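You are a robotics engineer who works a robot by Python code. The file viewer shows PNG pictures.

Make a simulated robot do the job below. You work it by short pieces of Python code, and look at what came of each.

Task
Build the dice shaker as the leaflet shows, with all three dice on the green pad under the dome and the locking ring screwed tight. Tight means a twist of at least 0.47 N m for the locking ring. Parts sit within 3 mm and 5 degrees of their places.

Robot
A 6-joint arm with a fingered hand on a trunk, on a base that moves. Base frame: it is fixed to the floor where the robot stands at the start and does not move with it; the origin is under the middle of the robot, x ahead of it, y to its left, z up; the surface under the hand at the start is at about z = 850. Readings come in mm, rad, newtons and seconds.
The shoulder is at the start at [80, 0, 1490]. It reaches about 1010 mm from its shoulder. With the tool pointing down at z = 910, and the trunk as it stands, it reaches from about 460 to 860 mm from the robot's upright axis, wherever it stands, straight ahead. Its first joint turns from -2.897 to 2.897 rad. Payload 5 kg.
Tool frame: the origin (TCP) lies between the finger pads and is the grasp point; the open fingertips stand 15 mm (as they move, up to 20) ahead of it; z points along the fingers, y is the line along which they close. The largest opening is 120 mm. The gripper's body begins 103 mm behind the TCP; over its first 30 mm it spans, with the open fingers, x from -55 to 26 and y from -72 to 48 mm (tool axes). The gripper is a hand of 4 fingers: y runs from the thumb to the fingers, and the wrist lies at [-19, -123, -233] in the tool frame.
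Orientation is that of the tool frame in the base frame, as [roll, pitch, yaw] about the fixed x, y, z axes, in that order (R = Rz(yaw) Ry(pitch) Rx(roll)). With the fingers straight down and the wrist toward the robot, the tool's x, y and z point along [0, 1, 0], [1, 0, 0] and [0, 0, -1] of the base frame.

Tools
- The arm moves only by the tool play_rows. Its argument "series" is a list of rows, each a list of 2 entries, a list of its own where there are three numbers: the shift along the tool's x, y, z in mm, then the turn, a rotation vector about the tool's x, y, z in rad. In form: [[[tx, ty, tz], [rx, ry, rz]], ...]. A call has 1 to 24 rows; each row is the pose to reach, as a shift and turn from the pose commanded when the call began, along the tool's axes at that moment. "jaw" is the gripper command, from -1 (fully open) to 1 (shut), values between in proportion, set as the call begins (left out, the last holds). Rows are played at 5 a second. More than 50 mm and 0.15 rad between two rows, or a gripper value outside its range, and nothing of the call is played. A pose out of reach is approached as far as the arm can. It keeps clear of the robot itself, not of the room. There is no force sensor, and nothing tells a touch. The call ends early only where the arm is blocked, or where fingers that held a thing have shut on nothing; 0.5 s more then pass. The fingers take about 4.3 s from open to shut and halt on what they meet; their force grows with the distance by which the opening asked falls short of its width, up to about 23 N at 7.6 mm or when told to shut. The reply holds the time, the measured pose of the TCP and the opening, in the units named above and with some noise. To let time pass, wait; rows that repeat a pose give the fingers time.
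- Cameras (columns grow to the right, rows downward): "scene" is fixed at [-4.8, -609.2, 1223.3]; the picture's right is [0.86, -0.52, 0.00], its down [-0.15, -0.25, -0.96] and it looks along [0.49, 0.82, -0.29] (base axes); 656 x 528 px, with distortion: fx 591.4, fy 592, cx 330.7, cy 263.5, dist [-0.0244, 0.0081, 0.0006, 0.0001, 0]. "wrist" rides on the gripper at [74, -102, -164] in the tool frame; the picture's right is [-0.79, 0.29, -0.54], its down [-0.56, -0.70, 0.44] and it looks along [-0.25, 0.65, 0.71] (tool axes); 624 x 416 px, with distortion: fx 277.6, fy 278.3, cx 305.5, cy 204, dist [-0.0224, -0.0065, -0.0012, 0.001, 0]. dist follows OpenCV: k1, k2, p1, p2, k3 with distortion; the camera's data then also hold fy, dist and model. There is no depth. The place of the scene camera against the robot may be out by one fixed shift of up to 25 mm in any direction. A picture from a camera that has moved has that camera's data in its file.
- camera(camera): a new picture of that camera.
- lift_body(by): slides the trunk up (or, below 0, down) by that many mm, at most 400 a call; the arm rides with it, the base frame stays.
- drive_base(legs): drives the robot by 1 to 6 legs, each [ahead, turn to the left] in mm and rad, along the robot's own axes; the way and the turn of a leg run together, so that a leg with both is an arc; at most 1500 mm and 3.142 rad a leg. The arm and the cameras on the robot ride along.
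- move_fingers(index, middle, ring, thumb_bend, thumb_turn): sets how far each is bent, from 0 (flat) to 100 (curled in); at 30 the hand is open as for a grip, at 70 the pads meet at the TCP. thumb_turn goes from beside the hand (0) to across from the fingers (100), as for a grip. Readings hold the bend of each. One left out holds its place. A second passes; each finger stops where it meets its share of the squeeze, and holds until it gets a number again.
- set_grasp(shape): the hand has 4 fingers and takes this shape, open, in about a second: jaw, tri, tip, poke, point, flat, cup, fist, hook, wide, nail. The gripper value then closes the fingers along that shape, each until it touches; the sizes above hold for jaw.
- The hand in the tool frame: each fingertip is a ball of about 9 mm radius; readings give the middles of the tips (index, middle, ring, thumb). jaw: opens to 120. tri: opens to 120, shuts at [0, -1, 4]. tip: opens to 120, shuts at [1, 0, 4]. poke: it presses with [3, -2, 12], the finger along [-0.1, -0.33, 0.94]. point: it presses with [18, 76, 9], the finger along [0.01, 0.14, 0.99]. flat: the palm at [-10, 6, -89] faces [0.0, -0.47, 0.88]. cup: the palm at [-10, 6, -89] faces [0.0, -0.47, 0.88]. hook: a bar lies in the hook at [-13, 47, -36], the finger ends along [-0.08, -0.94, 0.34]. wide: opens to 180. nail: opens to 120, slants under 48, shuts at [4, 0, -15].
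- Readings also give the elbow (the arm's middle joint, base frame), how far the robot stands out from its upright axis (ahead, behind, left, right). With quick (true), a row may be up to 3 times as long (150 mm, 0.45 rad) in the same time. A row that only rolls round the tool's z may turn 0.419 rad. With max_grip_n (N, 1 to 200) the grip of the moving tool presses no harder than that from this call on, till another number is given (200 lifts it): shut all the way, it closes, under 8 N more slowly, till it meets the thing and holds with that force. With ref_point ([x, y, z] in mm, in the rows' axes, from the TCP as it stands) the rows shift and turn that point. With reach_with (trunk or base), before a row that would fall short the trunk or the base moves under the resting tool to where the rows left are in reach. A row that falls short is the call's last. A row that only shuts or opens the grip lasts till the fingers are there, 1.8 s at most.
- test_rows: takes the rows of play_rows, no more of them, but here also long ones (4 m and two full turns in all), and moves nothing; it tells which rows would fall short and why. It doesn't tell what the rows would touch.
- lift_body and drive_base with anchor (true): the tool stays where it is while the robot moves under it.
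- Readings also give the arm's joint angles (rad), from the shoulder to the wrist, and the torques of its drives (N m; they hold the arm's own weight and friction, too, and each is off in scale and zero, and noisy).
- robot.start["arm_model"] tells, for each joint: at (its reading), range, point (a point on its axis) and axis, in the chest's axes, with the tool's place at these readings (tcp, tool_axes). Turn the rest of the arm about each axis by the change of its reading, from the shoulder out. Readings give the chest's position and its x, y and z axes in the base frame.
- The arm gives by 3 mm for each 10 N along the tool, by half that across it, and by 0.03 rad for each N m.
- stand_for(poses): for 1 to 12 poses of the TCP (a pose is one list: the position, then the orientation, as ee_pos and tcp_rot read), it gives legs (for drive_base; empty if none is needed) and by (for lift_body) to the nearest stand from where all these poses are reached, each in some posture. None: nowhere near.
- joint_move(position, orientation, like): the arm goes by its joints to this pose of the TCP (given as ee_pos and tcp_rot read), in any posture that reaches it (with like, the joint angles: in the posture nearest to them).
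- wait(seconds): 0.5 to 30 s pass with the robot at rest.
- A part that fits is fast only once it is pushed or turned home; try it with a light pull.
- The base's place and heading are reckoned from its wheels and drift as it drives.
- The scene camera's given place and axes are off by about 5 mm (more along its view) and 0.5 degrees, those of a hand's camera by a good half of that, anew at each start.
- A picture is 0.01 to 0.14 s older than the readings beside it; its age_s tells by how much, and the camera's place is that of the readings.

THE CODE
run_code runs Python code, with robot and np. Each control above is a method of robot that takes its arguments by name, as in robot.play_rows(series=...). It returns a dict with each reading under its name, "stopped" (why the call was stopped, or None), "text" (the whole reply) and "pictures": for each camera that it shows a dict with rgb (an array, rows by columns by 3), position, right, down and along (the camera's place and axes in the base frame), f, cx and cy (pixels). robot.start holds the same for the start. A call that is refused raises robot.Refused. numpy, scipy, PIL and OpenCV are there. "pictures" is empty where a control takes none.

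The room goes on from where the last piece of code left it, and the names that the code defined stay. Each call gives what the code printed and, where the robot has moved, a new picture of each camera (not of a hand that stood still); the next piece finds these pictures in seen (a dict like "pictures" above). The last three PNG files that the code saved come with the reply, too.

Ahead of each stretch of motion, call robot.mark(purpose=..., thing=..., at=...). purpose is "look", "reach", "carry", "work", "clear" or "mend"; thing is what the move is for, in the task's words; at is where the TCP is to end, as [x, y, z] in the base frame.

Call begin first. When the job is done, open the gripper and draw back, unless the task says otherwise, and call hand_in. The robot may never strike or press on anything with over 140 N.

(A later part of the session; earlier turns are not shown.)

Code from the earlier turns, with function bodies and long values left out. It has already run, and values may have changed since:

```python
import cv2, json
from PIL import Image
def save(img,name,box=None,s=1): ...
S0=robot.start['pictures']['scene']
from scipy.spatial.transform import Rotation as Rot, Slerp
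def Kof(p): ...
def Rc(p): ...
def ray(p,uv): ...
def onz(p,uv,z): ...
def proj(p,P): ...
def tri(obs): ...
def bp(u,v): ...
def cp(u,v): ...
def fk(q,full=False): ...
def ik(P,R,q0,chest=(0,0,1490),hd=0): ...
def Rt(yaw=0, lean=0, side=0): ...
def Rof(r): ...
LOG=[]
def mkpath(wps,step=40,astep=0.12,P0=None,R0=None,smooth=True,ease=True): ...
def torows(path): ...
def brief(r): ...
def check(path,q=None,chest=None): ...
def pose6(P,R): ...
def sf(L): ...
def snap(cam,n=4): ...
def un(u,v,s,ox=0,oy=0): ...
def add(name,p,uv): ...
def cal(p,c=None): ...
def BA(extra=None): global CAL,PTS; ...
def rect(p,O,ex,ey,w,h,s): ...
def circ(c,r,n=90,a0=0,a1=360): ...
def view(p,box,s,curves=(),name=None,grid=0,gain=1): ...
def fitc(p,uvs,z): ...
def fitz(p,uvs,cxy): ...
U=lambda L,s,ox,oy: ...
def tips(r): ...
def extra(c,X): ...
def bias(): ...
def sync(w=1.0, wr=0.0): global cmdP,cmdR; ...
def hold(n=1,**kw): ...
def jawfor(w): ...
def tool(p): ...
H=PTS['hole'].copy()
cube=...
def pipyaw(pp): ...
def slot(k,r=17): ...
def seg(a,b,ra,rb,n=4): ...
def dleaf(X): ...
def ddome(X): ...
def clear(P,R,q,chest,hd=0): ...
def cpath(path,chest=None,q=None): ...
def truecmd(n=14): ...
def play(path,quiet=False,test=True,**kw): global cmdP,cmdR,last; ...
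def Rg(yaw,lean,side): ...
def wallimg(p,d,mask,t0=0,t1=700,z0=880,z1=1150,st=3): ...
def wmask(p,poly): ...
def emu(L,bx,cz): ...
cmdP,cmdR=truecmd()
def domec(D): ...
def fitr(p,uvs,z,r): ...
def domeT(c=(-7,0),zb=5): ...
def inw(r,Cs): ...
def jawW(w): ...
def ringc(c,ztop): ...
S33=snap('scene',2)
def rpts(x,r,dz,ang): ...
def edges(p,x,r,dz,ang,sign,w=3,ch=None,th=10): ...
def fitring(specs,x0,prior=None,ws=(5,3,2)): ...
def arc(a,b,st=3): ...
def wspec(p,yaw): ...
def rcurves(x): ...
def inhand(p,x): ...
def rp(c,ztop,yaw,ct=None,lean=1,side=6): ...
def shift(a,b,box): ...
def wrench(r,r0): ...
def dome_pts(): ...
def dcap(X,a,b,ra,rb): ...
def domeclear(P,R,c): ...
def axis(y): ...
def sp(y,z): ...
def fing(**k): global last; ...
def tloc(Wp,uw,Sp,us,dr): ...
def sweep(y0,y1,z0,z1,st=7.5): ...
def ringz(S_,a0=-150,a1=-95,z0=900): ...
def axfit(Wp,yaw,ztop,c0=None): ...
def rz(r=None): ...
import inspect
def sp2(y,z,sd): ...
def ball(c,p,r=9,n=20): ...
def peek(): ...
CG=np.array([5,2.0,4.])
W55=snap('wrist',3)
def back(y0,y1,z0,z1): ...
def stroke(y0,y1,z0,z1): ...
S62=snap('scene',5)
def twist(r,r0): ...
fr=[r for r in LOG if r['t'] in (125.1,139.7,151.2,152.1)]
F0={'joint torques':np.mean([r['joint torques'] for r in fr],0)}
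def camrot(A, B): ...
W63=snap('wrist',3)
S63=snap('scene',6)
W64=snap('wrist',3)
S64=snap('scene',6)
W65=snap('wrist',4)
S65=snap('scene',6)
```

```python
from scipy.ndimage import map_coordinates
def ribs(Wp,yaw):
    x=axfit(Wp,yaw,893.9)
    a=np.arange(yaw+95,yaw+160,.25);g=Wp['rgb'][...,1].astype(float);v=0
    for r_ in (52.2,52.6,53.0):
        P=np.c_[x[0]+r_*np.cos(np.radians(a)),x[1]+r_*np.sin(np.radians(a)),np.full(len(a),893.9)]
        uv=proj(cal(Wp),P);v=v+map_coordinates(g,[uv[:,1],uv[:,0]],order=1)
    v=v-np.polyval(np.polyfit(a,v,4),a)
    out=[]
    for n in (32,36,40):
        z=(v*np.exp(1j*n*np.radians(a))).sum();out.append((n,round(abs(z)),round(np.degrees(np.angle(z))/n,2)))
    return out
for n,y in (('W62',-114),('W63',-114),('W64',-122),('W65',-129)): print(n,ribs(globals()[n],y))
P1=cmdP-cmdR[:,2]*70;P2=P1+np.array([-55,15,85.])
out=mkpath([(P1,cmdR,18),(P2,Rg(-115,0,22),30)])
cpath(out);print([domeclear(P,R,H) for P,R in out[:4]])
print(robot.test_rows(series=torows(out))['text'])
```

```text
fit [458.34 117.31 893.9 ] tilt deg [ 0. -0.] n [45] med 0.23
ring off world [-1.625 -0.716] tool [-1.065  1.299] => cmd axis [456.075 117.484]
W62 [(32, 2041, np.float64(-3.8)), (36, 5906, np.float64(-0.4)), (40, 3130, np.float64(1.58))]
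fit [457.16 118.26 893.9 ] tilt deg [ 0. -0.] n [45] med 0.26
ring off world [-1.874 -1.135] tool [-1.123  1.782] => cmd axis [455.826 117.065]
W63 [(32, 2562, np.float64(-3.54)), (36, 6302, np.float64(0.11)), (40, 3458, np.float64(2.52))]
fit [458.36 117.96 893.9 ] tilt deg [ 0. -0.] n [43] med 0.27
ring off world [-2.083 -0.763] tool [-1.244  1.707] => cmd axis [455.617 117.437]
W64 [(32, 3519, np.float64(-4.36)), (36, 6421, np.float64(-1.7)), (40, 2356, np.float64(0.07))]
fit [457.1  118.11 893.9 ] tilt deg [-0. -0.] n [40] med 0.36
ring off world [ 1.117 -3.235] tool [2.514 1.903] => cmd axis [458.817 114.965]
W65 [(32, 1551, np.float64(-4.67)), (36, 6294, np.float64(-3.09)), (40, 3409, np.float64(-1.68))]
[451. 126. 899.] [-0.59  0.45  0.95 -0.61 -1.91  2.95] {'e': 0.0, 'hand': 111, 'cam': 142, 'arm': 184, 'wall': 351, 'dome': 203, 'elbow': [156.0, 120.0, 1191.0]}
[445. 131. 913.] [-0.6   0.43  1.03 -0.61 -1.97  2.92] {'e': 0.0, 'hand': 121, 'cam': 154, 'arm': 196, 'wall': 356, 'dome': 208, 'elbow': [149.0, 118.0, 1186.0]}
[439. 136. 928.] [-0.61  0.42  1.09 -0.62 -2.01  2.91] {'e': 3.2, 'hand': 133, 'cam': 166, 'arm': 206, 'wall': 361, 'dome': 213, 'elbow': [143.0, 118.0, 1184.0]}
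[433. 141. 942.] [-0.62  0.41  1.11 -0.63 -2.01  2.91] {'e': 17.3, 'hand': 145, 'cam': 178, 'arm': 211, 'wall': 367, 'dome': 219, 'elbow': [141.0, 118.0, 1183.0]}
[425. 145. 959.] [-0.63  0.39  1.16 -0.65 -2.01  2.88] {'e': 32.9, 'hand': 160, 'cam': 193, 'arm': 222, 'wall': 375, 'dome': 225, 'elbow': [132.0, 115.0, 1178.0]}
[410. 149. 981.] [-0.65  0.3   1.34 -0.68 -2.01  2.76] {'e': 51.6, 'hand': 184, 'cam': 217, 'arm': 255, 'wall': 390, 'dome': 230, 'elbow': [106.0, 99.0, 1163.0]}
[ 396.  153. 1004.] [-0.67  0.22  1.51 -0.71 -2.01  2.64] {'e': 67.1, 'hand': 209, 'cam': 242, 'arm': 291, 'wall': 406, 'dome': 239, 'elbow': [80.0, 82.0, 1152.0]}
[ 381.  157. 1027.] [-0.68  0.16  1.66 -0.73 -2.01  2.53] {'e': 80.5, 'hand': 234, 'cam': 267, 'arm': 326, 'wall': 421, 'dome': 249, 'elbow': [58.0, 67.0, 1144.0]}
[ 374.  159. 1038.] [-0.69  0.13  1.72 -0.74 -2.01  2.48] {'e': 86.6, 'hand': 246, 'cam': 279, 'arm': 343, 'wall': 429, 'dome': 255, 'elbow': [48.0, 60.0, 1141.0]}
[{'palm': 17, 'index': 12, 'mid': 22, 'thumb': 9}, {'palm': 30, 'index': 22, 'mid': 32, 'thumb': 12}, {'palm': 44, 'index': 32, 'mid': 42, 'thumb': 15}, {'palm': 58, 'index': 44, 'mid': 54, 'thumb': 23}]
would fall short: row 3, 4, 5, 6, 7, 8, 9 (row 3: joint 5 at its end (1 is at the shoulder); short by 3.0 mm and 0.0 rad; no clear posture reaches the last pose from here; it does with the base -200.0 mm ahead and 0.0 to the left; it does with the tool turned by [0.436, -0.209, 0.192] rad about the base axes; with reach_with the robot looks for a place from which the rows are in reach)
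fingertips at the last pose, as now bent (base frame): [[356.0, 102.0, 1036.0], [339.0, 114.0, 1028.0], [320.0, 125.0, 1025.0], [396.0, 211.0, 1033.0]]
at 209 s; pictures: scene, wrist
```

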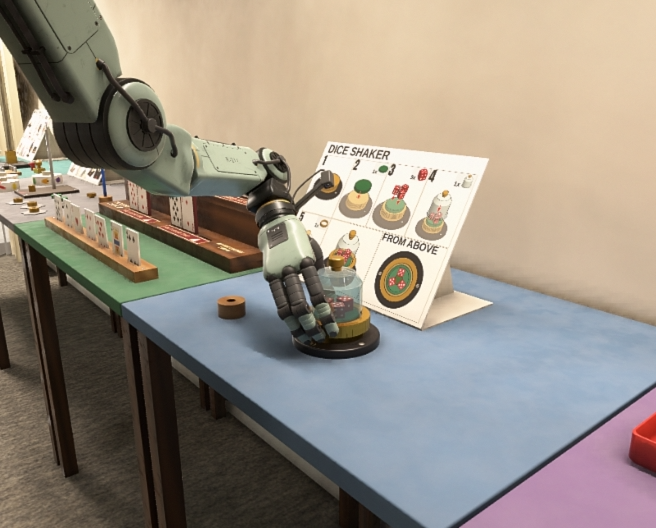

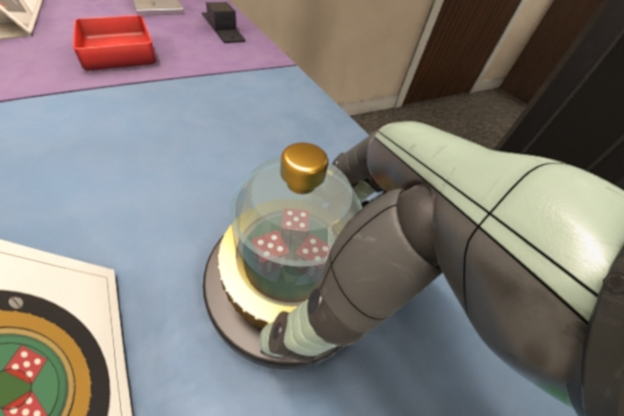

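```python
out=mkpath([(*sp2(-112,908,28),14),(*sp2(-85,950,26),22),(*rp((440,122),1000,-60,CG,0,20),28),((400,110,1045),Rg(-35,0,12),30)],astep=0.135)
cpath(out);print([min(domeclear(P,R,H).values()) for P,R in out])
print(robot.start['arm_model']['range'])
print(robot.test_rows(series=torows(out))['text'])
```

```text
[454. 123. 895.] [-0.59  0.42  0.99 -0.64 -1.88  2.89] {'e': 0.0, 'hand': 109, 'cam': 143, 'arm': 191, 'wall': 354, 'dome': 199, 'elbow': [147.0, 115.0, 1185.0]}
[453. 123. 903.] [-0.6   0.34  1.13 -0.69 -1.87  2.75] {'e': 0.0, 'hand': 115, 'cam': 157, 'arm': 215, 'wall': 366, 'dome': 195, 'elbow': [123.0, 101.0, 1170.0]}
[453. 122. 911.] [-0.61  0.28  1.26 -0.74 -1.83  2.62] {'e': 0.0, 'hand': 121, 'cam': 172, 'arm': 238, 'wall': 378, 'dome': 192, 'elbow': [101.0, 88.0, 1159.0]}
[453. 122. 923.] [-0.61  0.21  1.38 -0.77 -1.8   2.47] {'e': 0.0, 'hand': 129, 'cam': 187, 'arm': 261, 'wall': 389, 'dome': 190, 'elbow': [81.0, 74.0, 1151.0]}
[453. 121. 934.] [-0.61  0.16  1.5  -0.78 -1.75  2.33] {'e': 0.0, 'hand': 138, 'cam': 203, 'arm': 283, 'wall': 400, 'dome': 189, 'elbow': [63.0, 61.0, 1144.0]}
[453. 121. 946.] [-0.6   0.1   1.6  -0.78 -1.69  2.19] {'e': 0.0, 'hand': 146, 'cam': 219, 'arm': 304, 'wall': 412, 'dome': 184, 'elbow': [46.0, 48.0, 1139.0]}
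[450. 121. 959.] [-0.58  0.06  1.7  -0.76 -1.65  2.04] {'e': 0.0, 'hand': 156, 'cam': 236, 'arm': 324, 'wall': 424, 'dome': 180, 'elbow': [31.0, 37.0, 1136.0]}
[444. 121. 974.] [-0.57  0.02  1.8  -0.74 -1.62  1.88] {'e': 0.0, 'hand': 165, 'cam': 254, 'arm': 345, 'wall': 435, 'dome': 180, 'elbow': [18.0, 27.0, 1134.0]}
[439. 121. 988.] [-0.54 -0.02  1.89 -0.69 -1.59  1.72] {'e': 0.0, 'hand': 175, 'cam': 272, 'arm': 364, 'wall': 436, 'dome': 181, 'elbow': [7.0, 20.0, 1133.0]}
[ 433.  121. 1003.] [-0.52 -0.04  1.97 -0.64 -1.57  1.55] {'e': 0.0, 'hand': 184, 'cam': 291, 'arm': 381, 'wall': 436, 'dome': 185, 'elbow': [-2.0, 14.0, 1132.0]}
[ 424.  118. 1015.] [-0.49 -0.07  2.05 -0.59 -1.56  1.39] {'e': 0.0, 'hand': 196, 'cam': 310, 'arm': 399, 'wall': 440, 'dome': 188, 'elbow': [-11.0, 8.0, 1131.0]}
[ 414.  115. 1027.] [-0.46 -0.09  2.12 -0.54 -1.56  1.22] {'e': 0.0, 'hand': 209, 'cam': 330, 'arm': 415, 'wall': 444, 'dome': 192, 'elbow': [-19.0, 3.0, 1131.0]}
[ 405.  112. 1039.] [-0.43 -0.11  2.18 -0.47 -1.56  1.06] {'e': 0.0, 'hand': 222, 'cam': 349, 'arm': 430, 'wall': 449, 'dome': 198, 'elbow': [-25.0, 1.0, 1131.0]}
[ 400.  110. 1045.] [-0.41 -0.11  2.21 -0.44 -1.57  0.97] {'e': 0.0, 'hand': 228, 'cam': 359, 'arm': 437, 'wall': 452, 'dome': 201, 'elbow': [-26.0, 0.0, 1131.0]}
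[7, 8, 8, 9, 11, 18, 26, 38, 52, 66, 80, 90, 100, 106]
[[-2.86234, 2.86234], [-1.15192, 2.16421], [0.0, 0.0], [0.03491, 2.56563], [-2.86234, 2.86234], [-2.00713, 2.00713], [-3.00197, 3.00197]]
every row is in reach
fingertips at the last pose, as now bent (base frame): [[453.0, 83.0, 1042.0], [438.0, 67.0, 1037.0], [424.0, 50.0, 1038.0], [353.0, 140.0, 1041.0]]
at 209 s; pictures: scene, wrist
```

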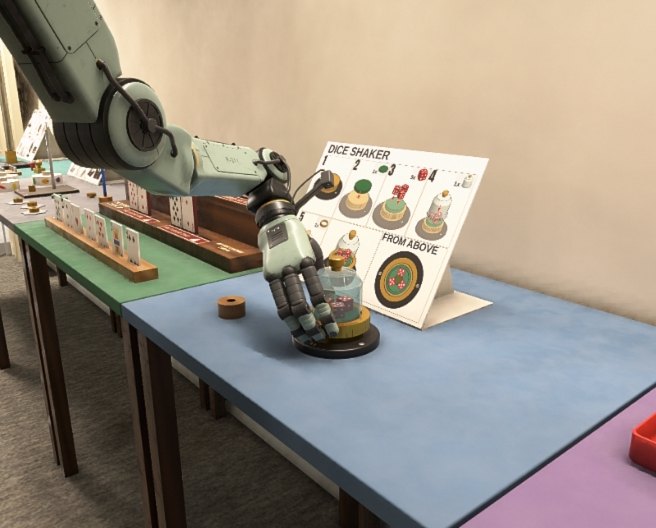

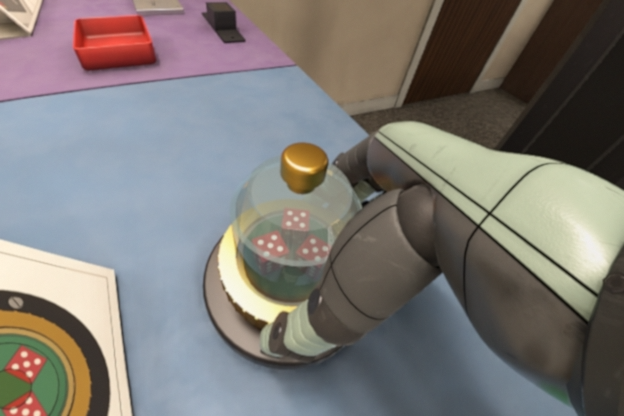

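```python
robot.mark(purpose='clear',thing='locking ring',at=[390,105,1065])
r=hold(1,jaw=jawW(132));freeEnd=r;print('lag now',rz())
assert r['grip_width']>120
out=mkpath([(*sp2(-112,908,28),14),(*sp2(-85,950,26),22),(*rp((440,122),1002,-60,CG,0,20),28),((390,105,1065),Rg(-35,0,12),30)],astep=0.135)
play(out)
S66=snap('scene',8);W66=snap('wrist',5)
print([ringz(S66,a,a+30,893.8) for a in (-190,-160,-130,-100,-80)])
view(S66,(270,235,410,370),8,name='a.png',gain=1.3)
Image.fromarray(np.hstack([view(S_,(330,295,380,345),10,gain=1.4) for S_ in (S65,S66)])).save('b.png')
Image.fromarray(np.hstack([S0['rgb'],S66['rgb']])).save('c.png')
```

```text
t 210.5 stop None pos [454.8, 123.8, 892.6] cmd [454.068 123.714 891.284] drot [-0.004  0.004  0.002] w 130.7 bend [28.0, 28.0, 27.0, 38.0, 97.0]
  q [-0.586, 0.468, 0.0, 0.901, -0.604, -1.89, 2.962] tq [-0.07, 26.7, -0.01, 6.72, -1.36, -0.73, -0.03] chest [-99.4, -0.8, 1538.8]
  tips [[8.8, 74.5, 0.6], [-13.8, 75.3, 2.7], [-36.3, 76.9, -3.1], [-0.5, -76.3, -1.6]]
lag now 0.0015853462252815131
t 213.7 stop None pos [389.1, 104.6, 1065.0] cmd [ 390.  105. 1065.] drot [-0.003  0.     0.001] w 131.1 bend [29.0, 28.0, 27.0, 38.0, 97.0]
  q [-0.424, -0.113, 0.0, 2.279, -0.449, -1.635, 0.949] tq [-0.24, 11.29, -0.59, 8.27, -0.87, 1.06, 0.02] chest [-99.7, -0.8, 1538.8]
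  tips [[7.4, 74.2, 0.4], [-13.8, 75.3, 2.7], [-36.3, 76.9, -3.1], [-0.8, -75.8, -1.9]]
[[(894.15, 15), (875.63, 15)], [(894.26, 15), (875.48, 15)], [(894.26, 15), (875.75, 15)], [(894.41, 15), (875.67, 15)], [(894.4, 15), (876.14, 15)]]
at 214 s; pictures: scene, wrist, a.png, b.png, c.png
```

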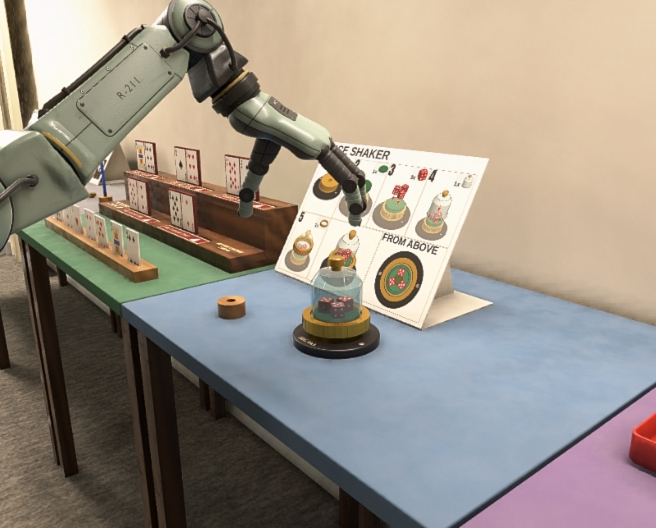

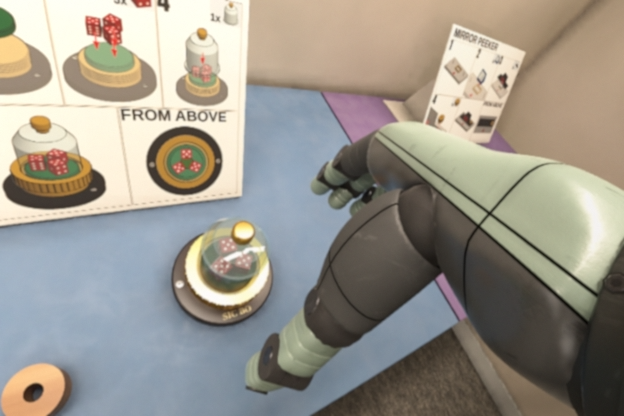

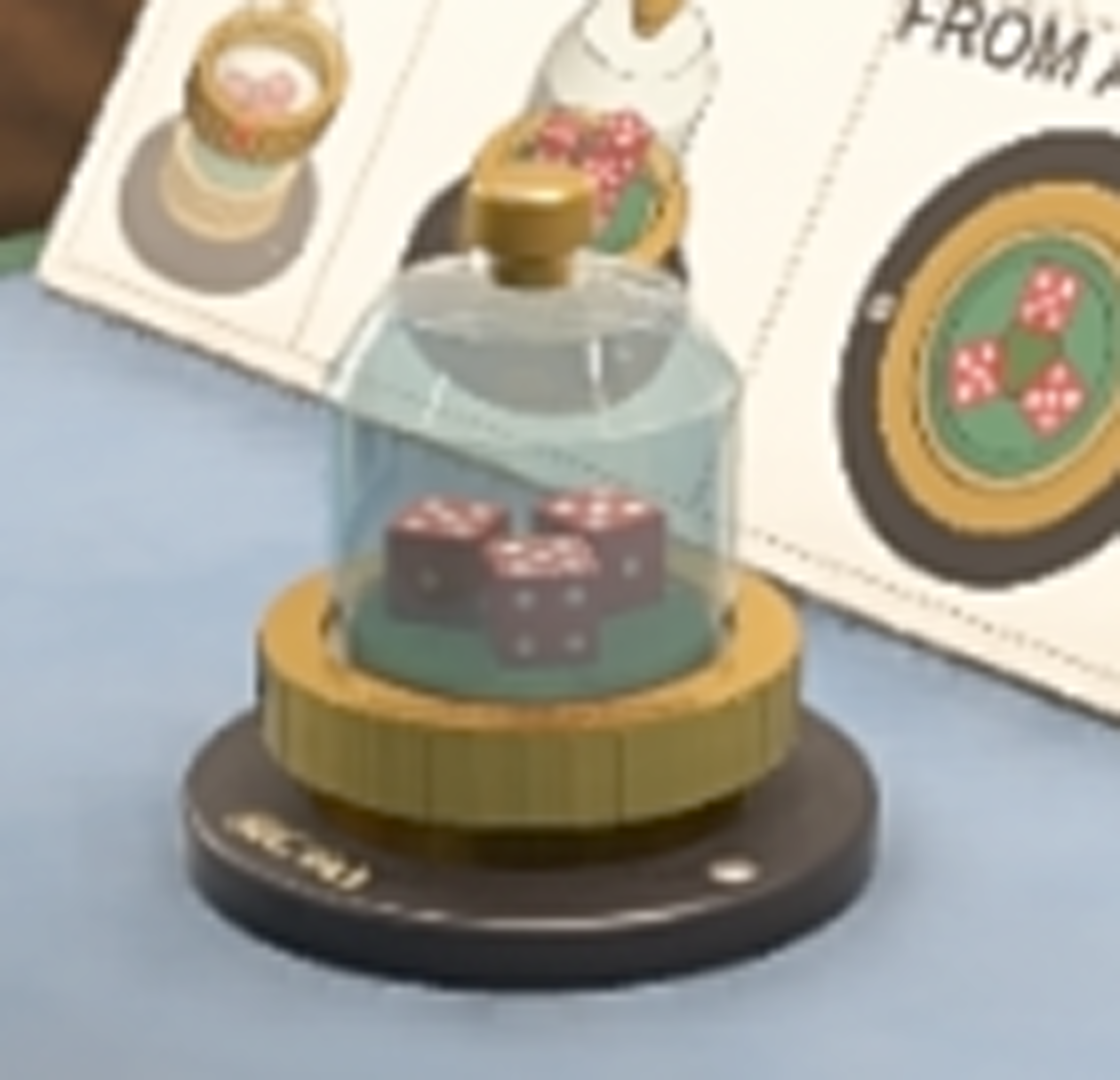

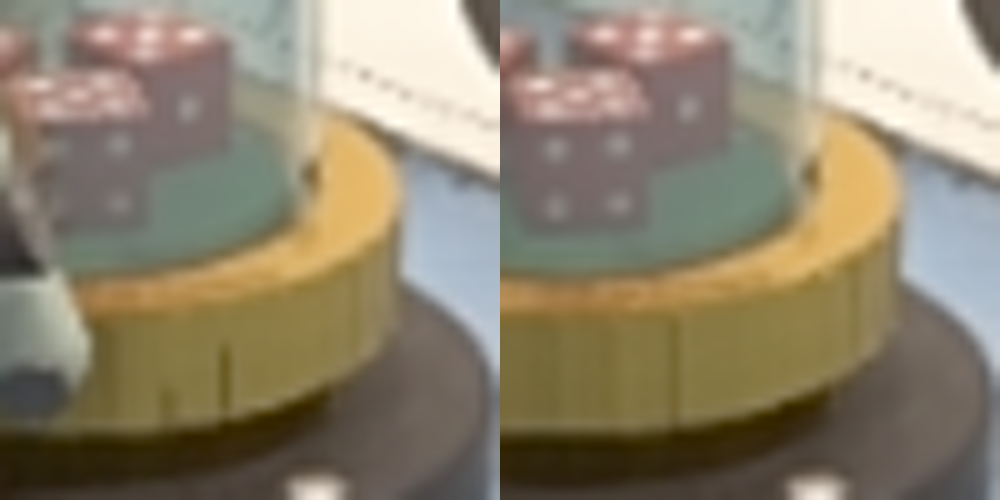

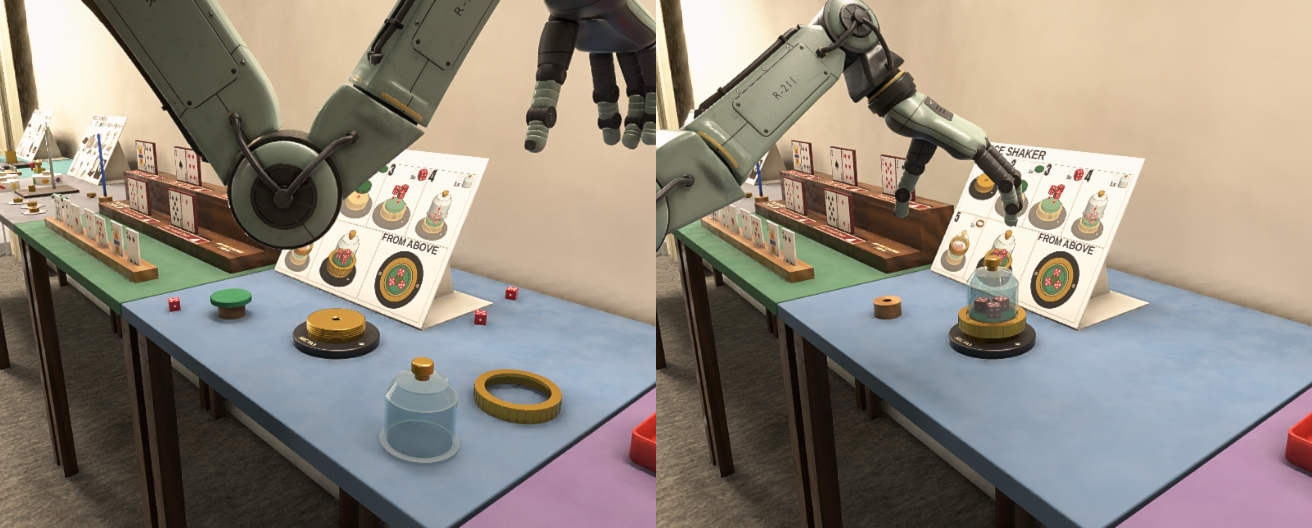

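```python
for n in ('S62','S63','S64','S65','S66'): print(n,ringz(globals()[n],-80,-50,893.6),shift(S65,globals()[n],(352,312,374,338)))
x=np.array([*H[:2],893.9,0,0.])
x=fitring([(W66,52.6,0,arc(60,270,2),-1,(.5,.5,0))],x,prior=[99,99,.02,1e-4,1e-4],ws=(7,4,3))
g=W66['rgb'][...,1].astype(float)
for a0,a1 in ((70,140),(130,200),(190,260),(70,260)):
    a=np.arange(a0,a1,.25);v=0
    for r_ in (52.2,52.6,53.0):
        P=np.c_[x[0]+r_*np.cos(np.radians(a)),x[1]+r_*np.sin(np.radians(a)),np.full(len(a),893.9)]
        uv=proj(cal(W66),P);v=v+map_coordinates(g,[uv[:,1],uv[:,0]],order=1)
    v=v-np.polyval(np.polyfit(a-a.mean(),v,6),a-a.mean());z=(v*np.exp(36j*np.radians(a))).sum();print(a0,a1,round(abs(z)),round(np.degrees(np.angle(z))/36,2))
view(W66,(160,205,290,335),8,rcurves(x)[:1]+[circ((*x[:2],980),12.1,30)],name='a.png')
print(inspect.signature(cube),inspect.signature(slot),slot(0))
view(S66,(285,240,390,365),9,[circ((*H[:2],980),12.1,24),circ((*H[:2],943.7),39.5,60),circ((*H[:2],894.2),52.6,60)],name='b.png',gain=1.3)
print('dice shift since before ring',shift(S33,S66,(318,295,353,312)))
```

```text
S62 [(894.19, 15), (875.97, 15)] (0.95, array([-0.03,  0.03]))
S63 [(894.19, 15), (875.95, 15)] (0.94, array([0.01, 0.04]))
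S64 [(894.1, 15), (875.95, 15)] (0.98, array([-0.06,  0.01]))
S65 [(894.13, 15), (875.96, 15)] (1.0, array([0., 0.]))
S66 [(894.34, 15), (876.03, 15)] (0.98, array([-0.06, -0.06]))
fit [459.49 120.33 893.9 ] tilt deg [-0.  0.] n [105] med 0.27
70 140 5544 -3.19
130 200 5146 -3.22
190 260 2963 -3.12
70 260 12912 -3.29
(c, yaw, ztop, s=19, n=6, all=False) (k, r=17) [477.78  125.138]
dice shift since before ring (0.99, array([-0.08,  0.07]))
at 214 s; pictures: a.png, b.png
```

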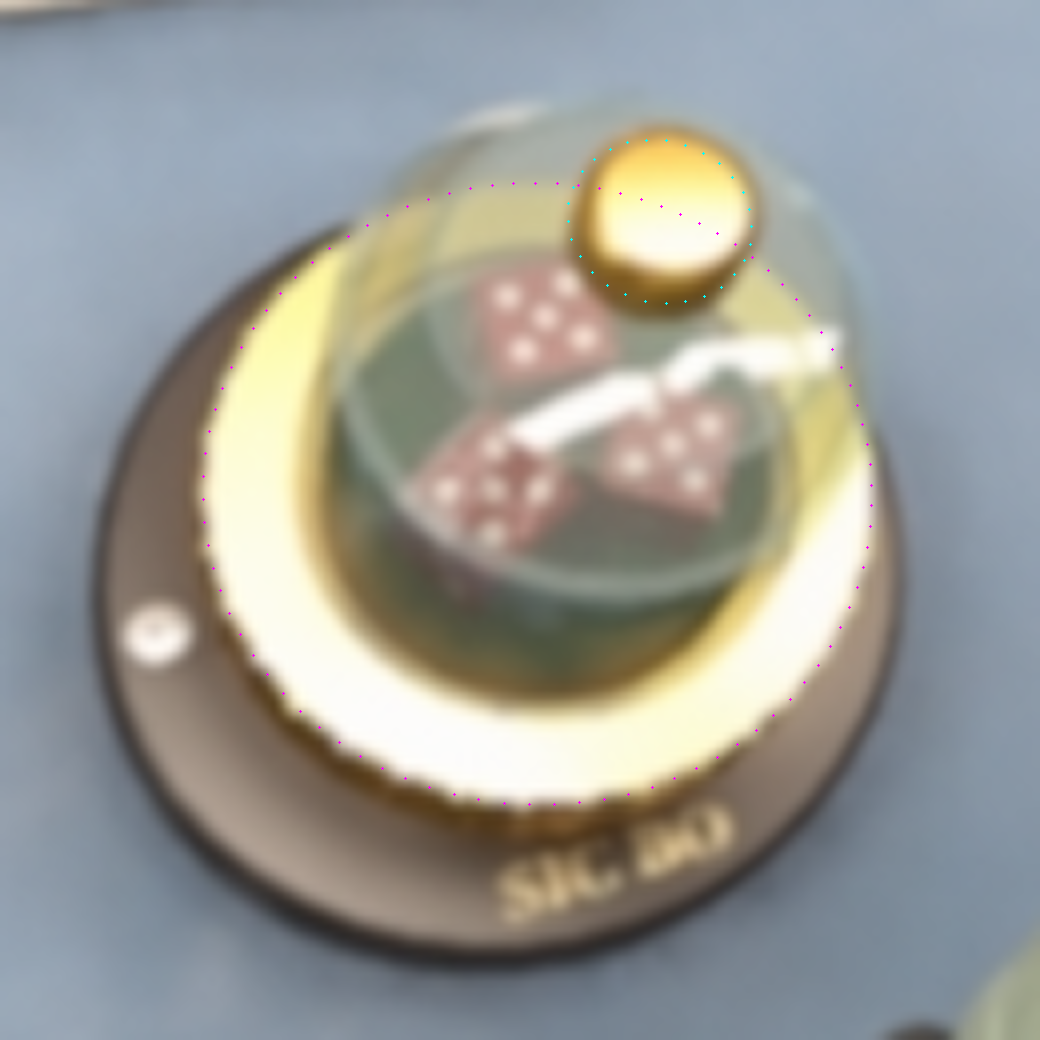

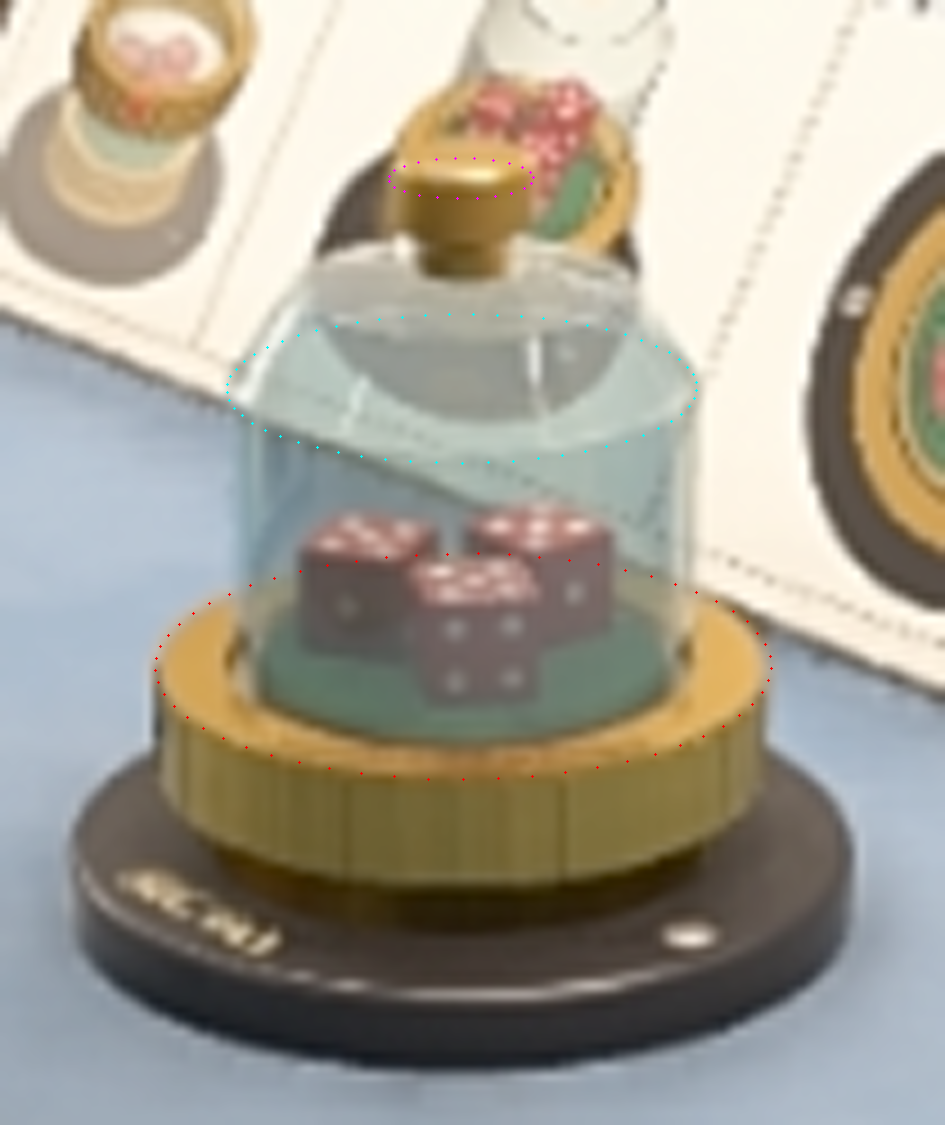

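Request:
hand_in()

```text
Handed in.
```

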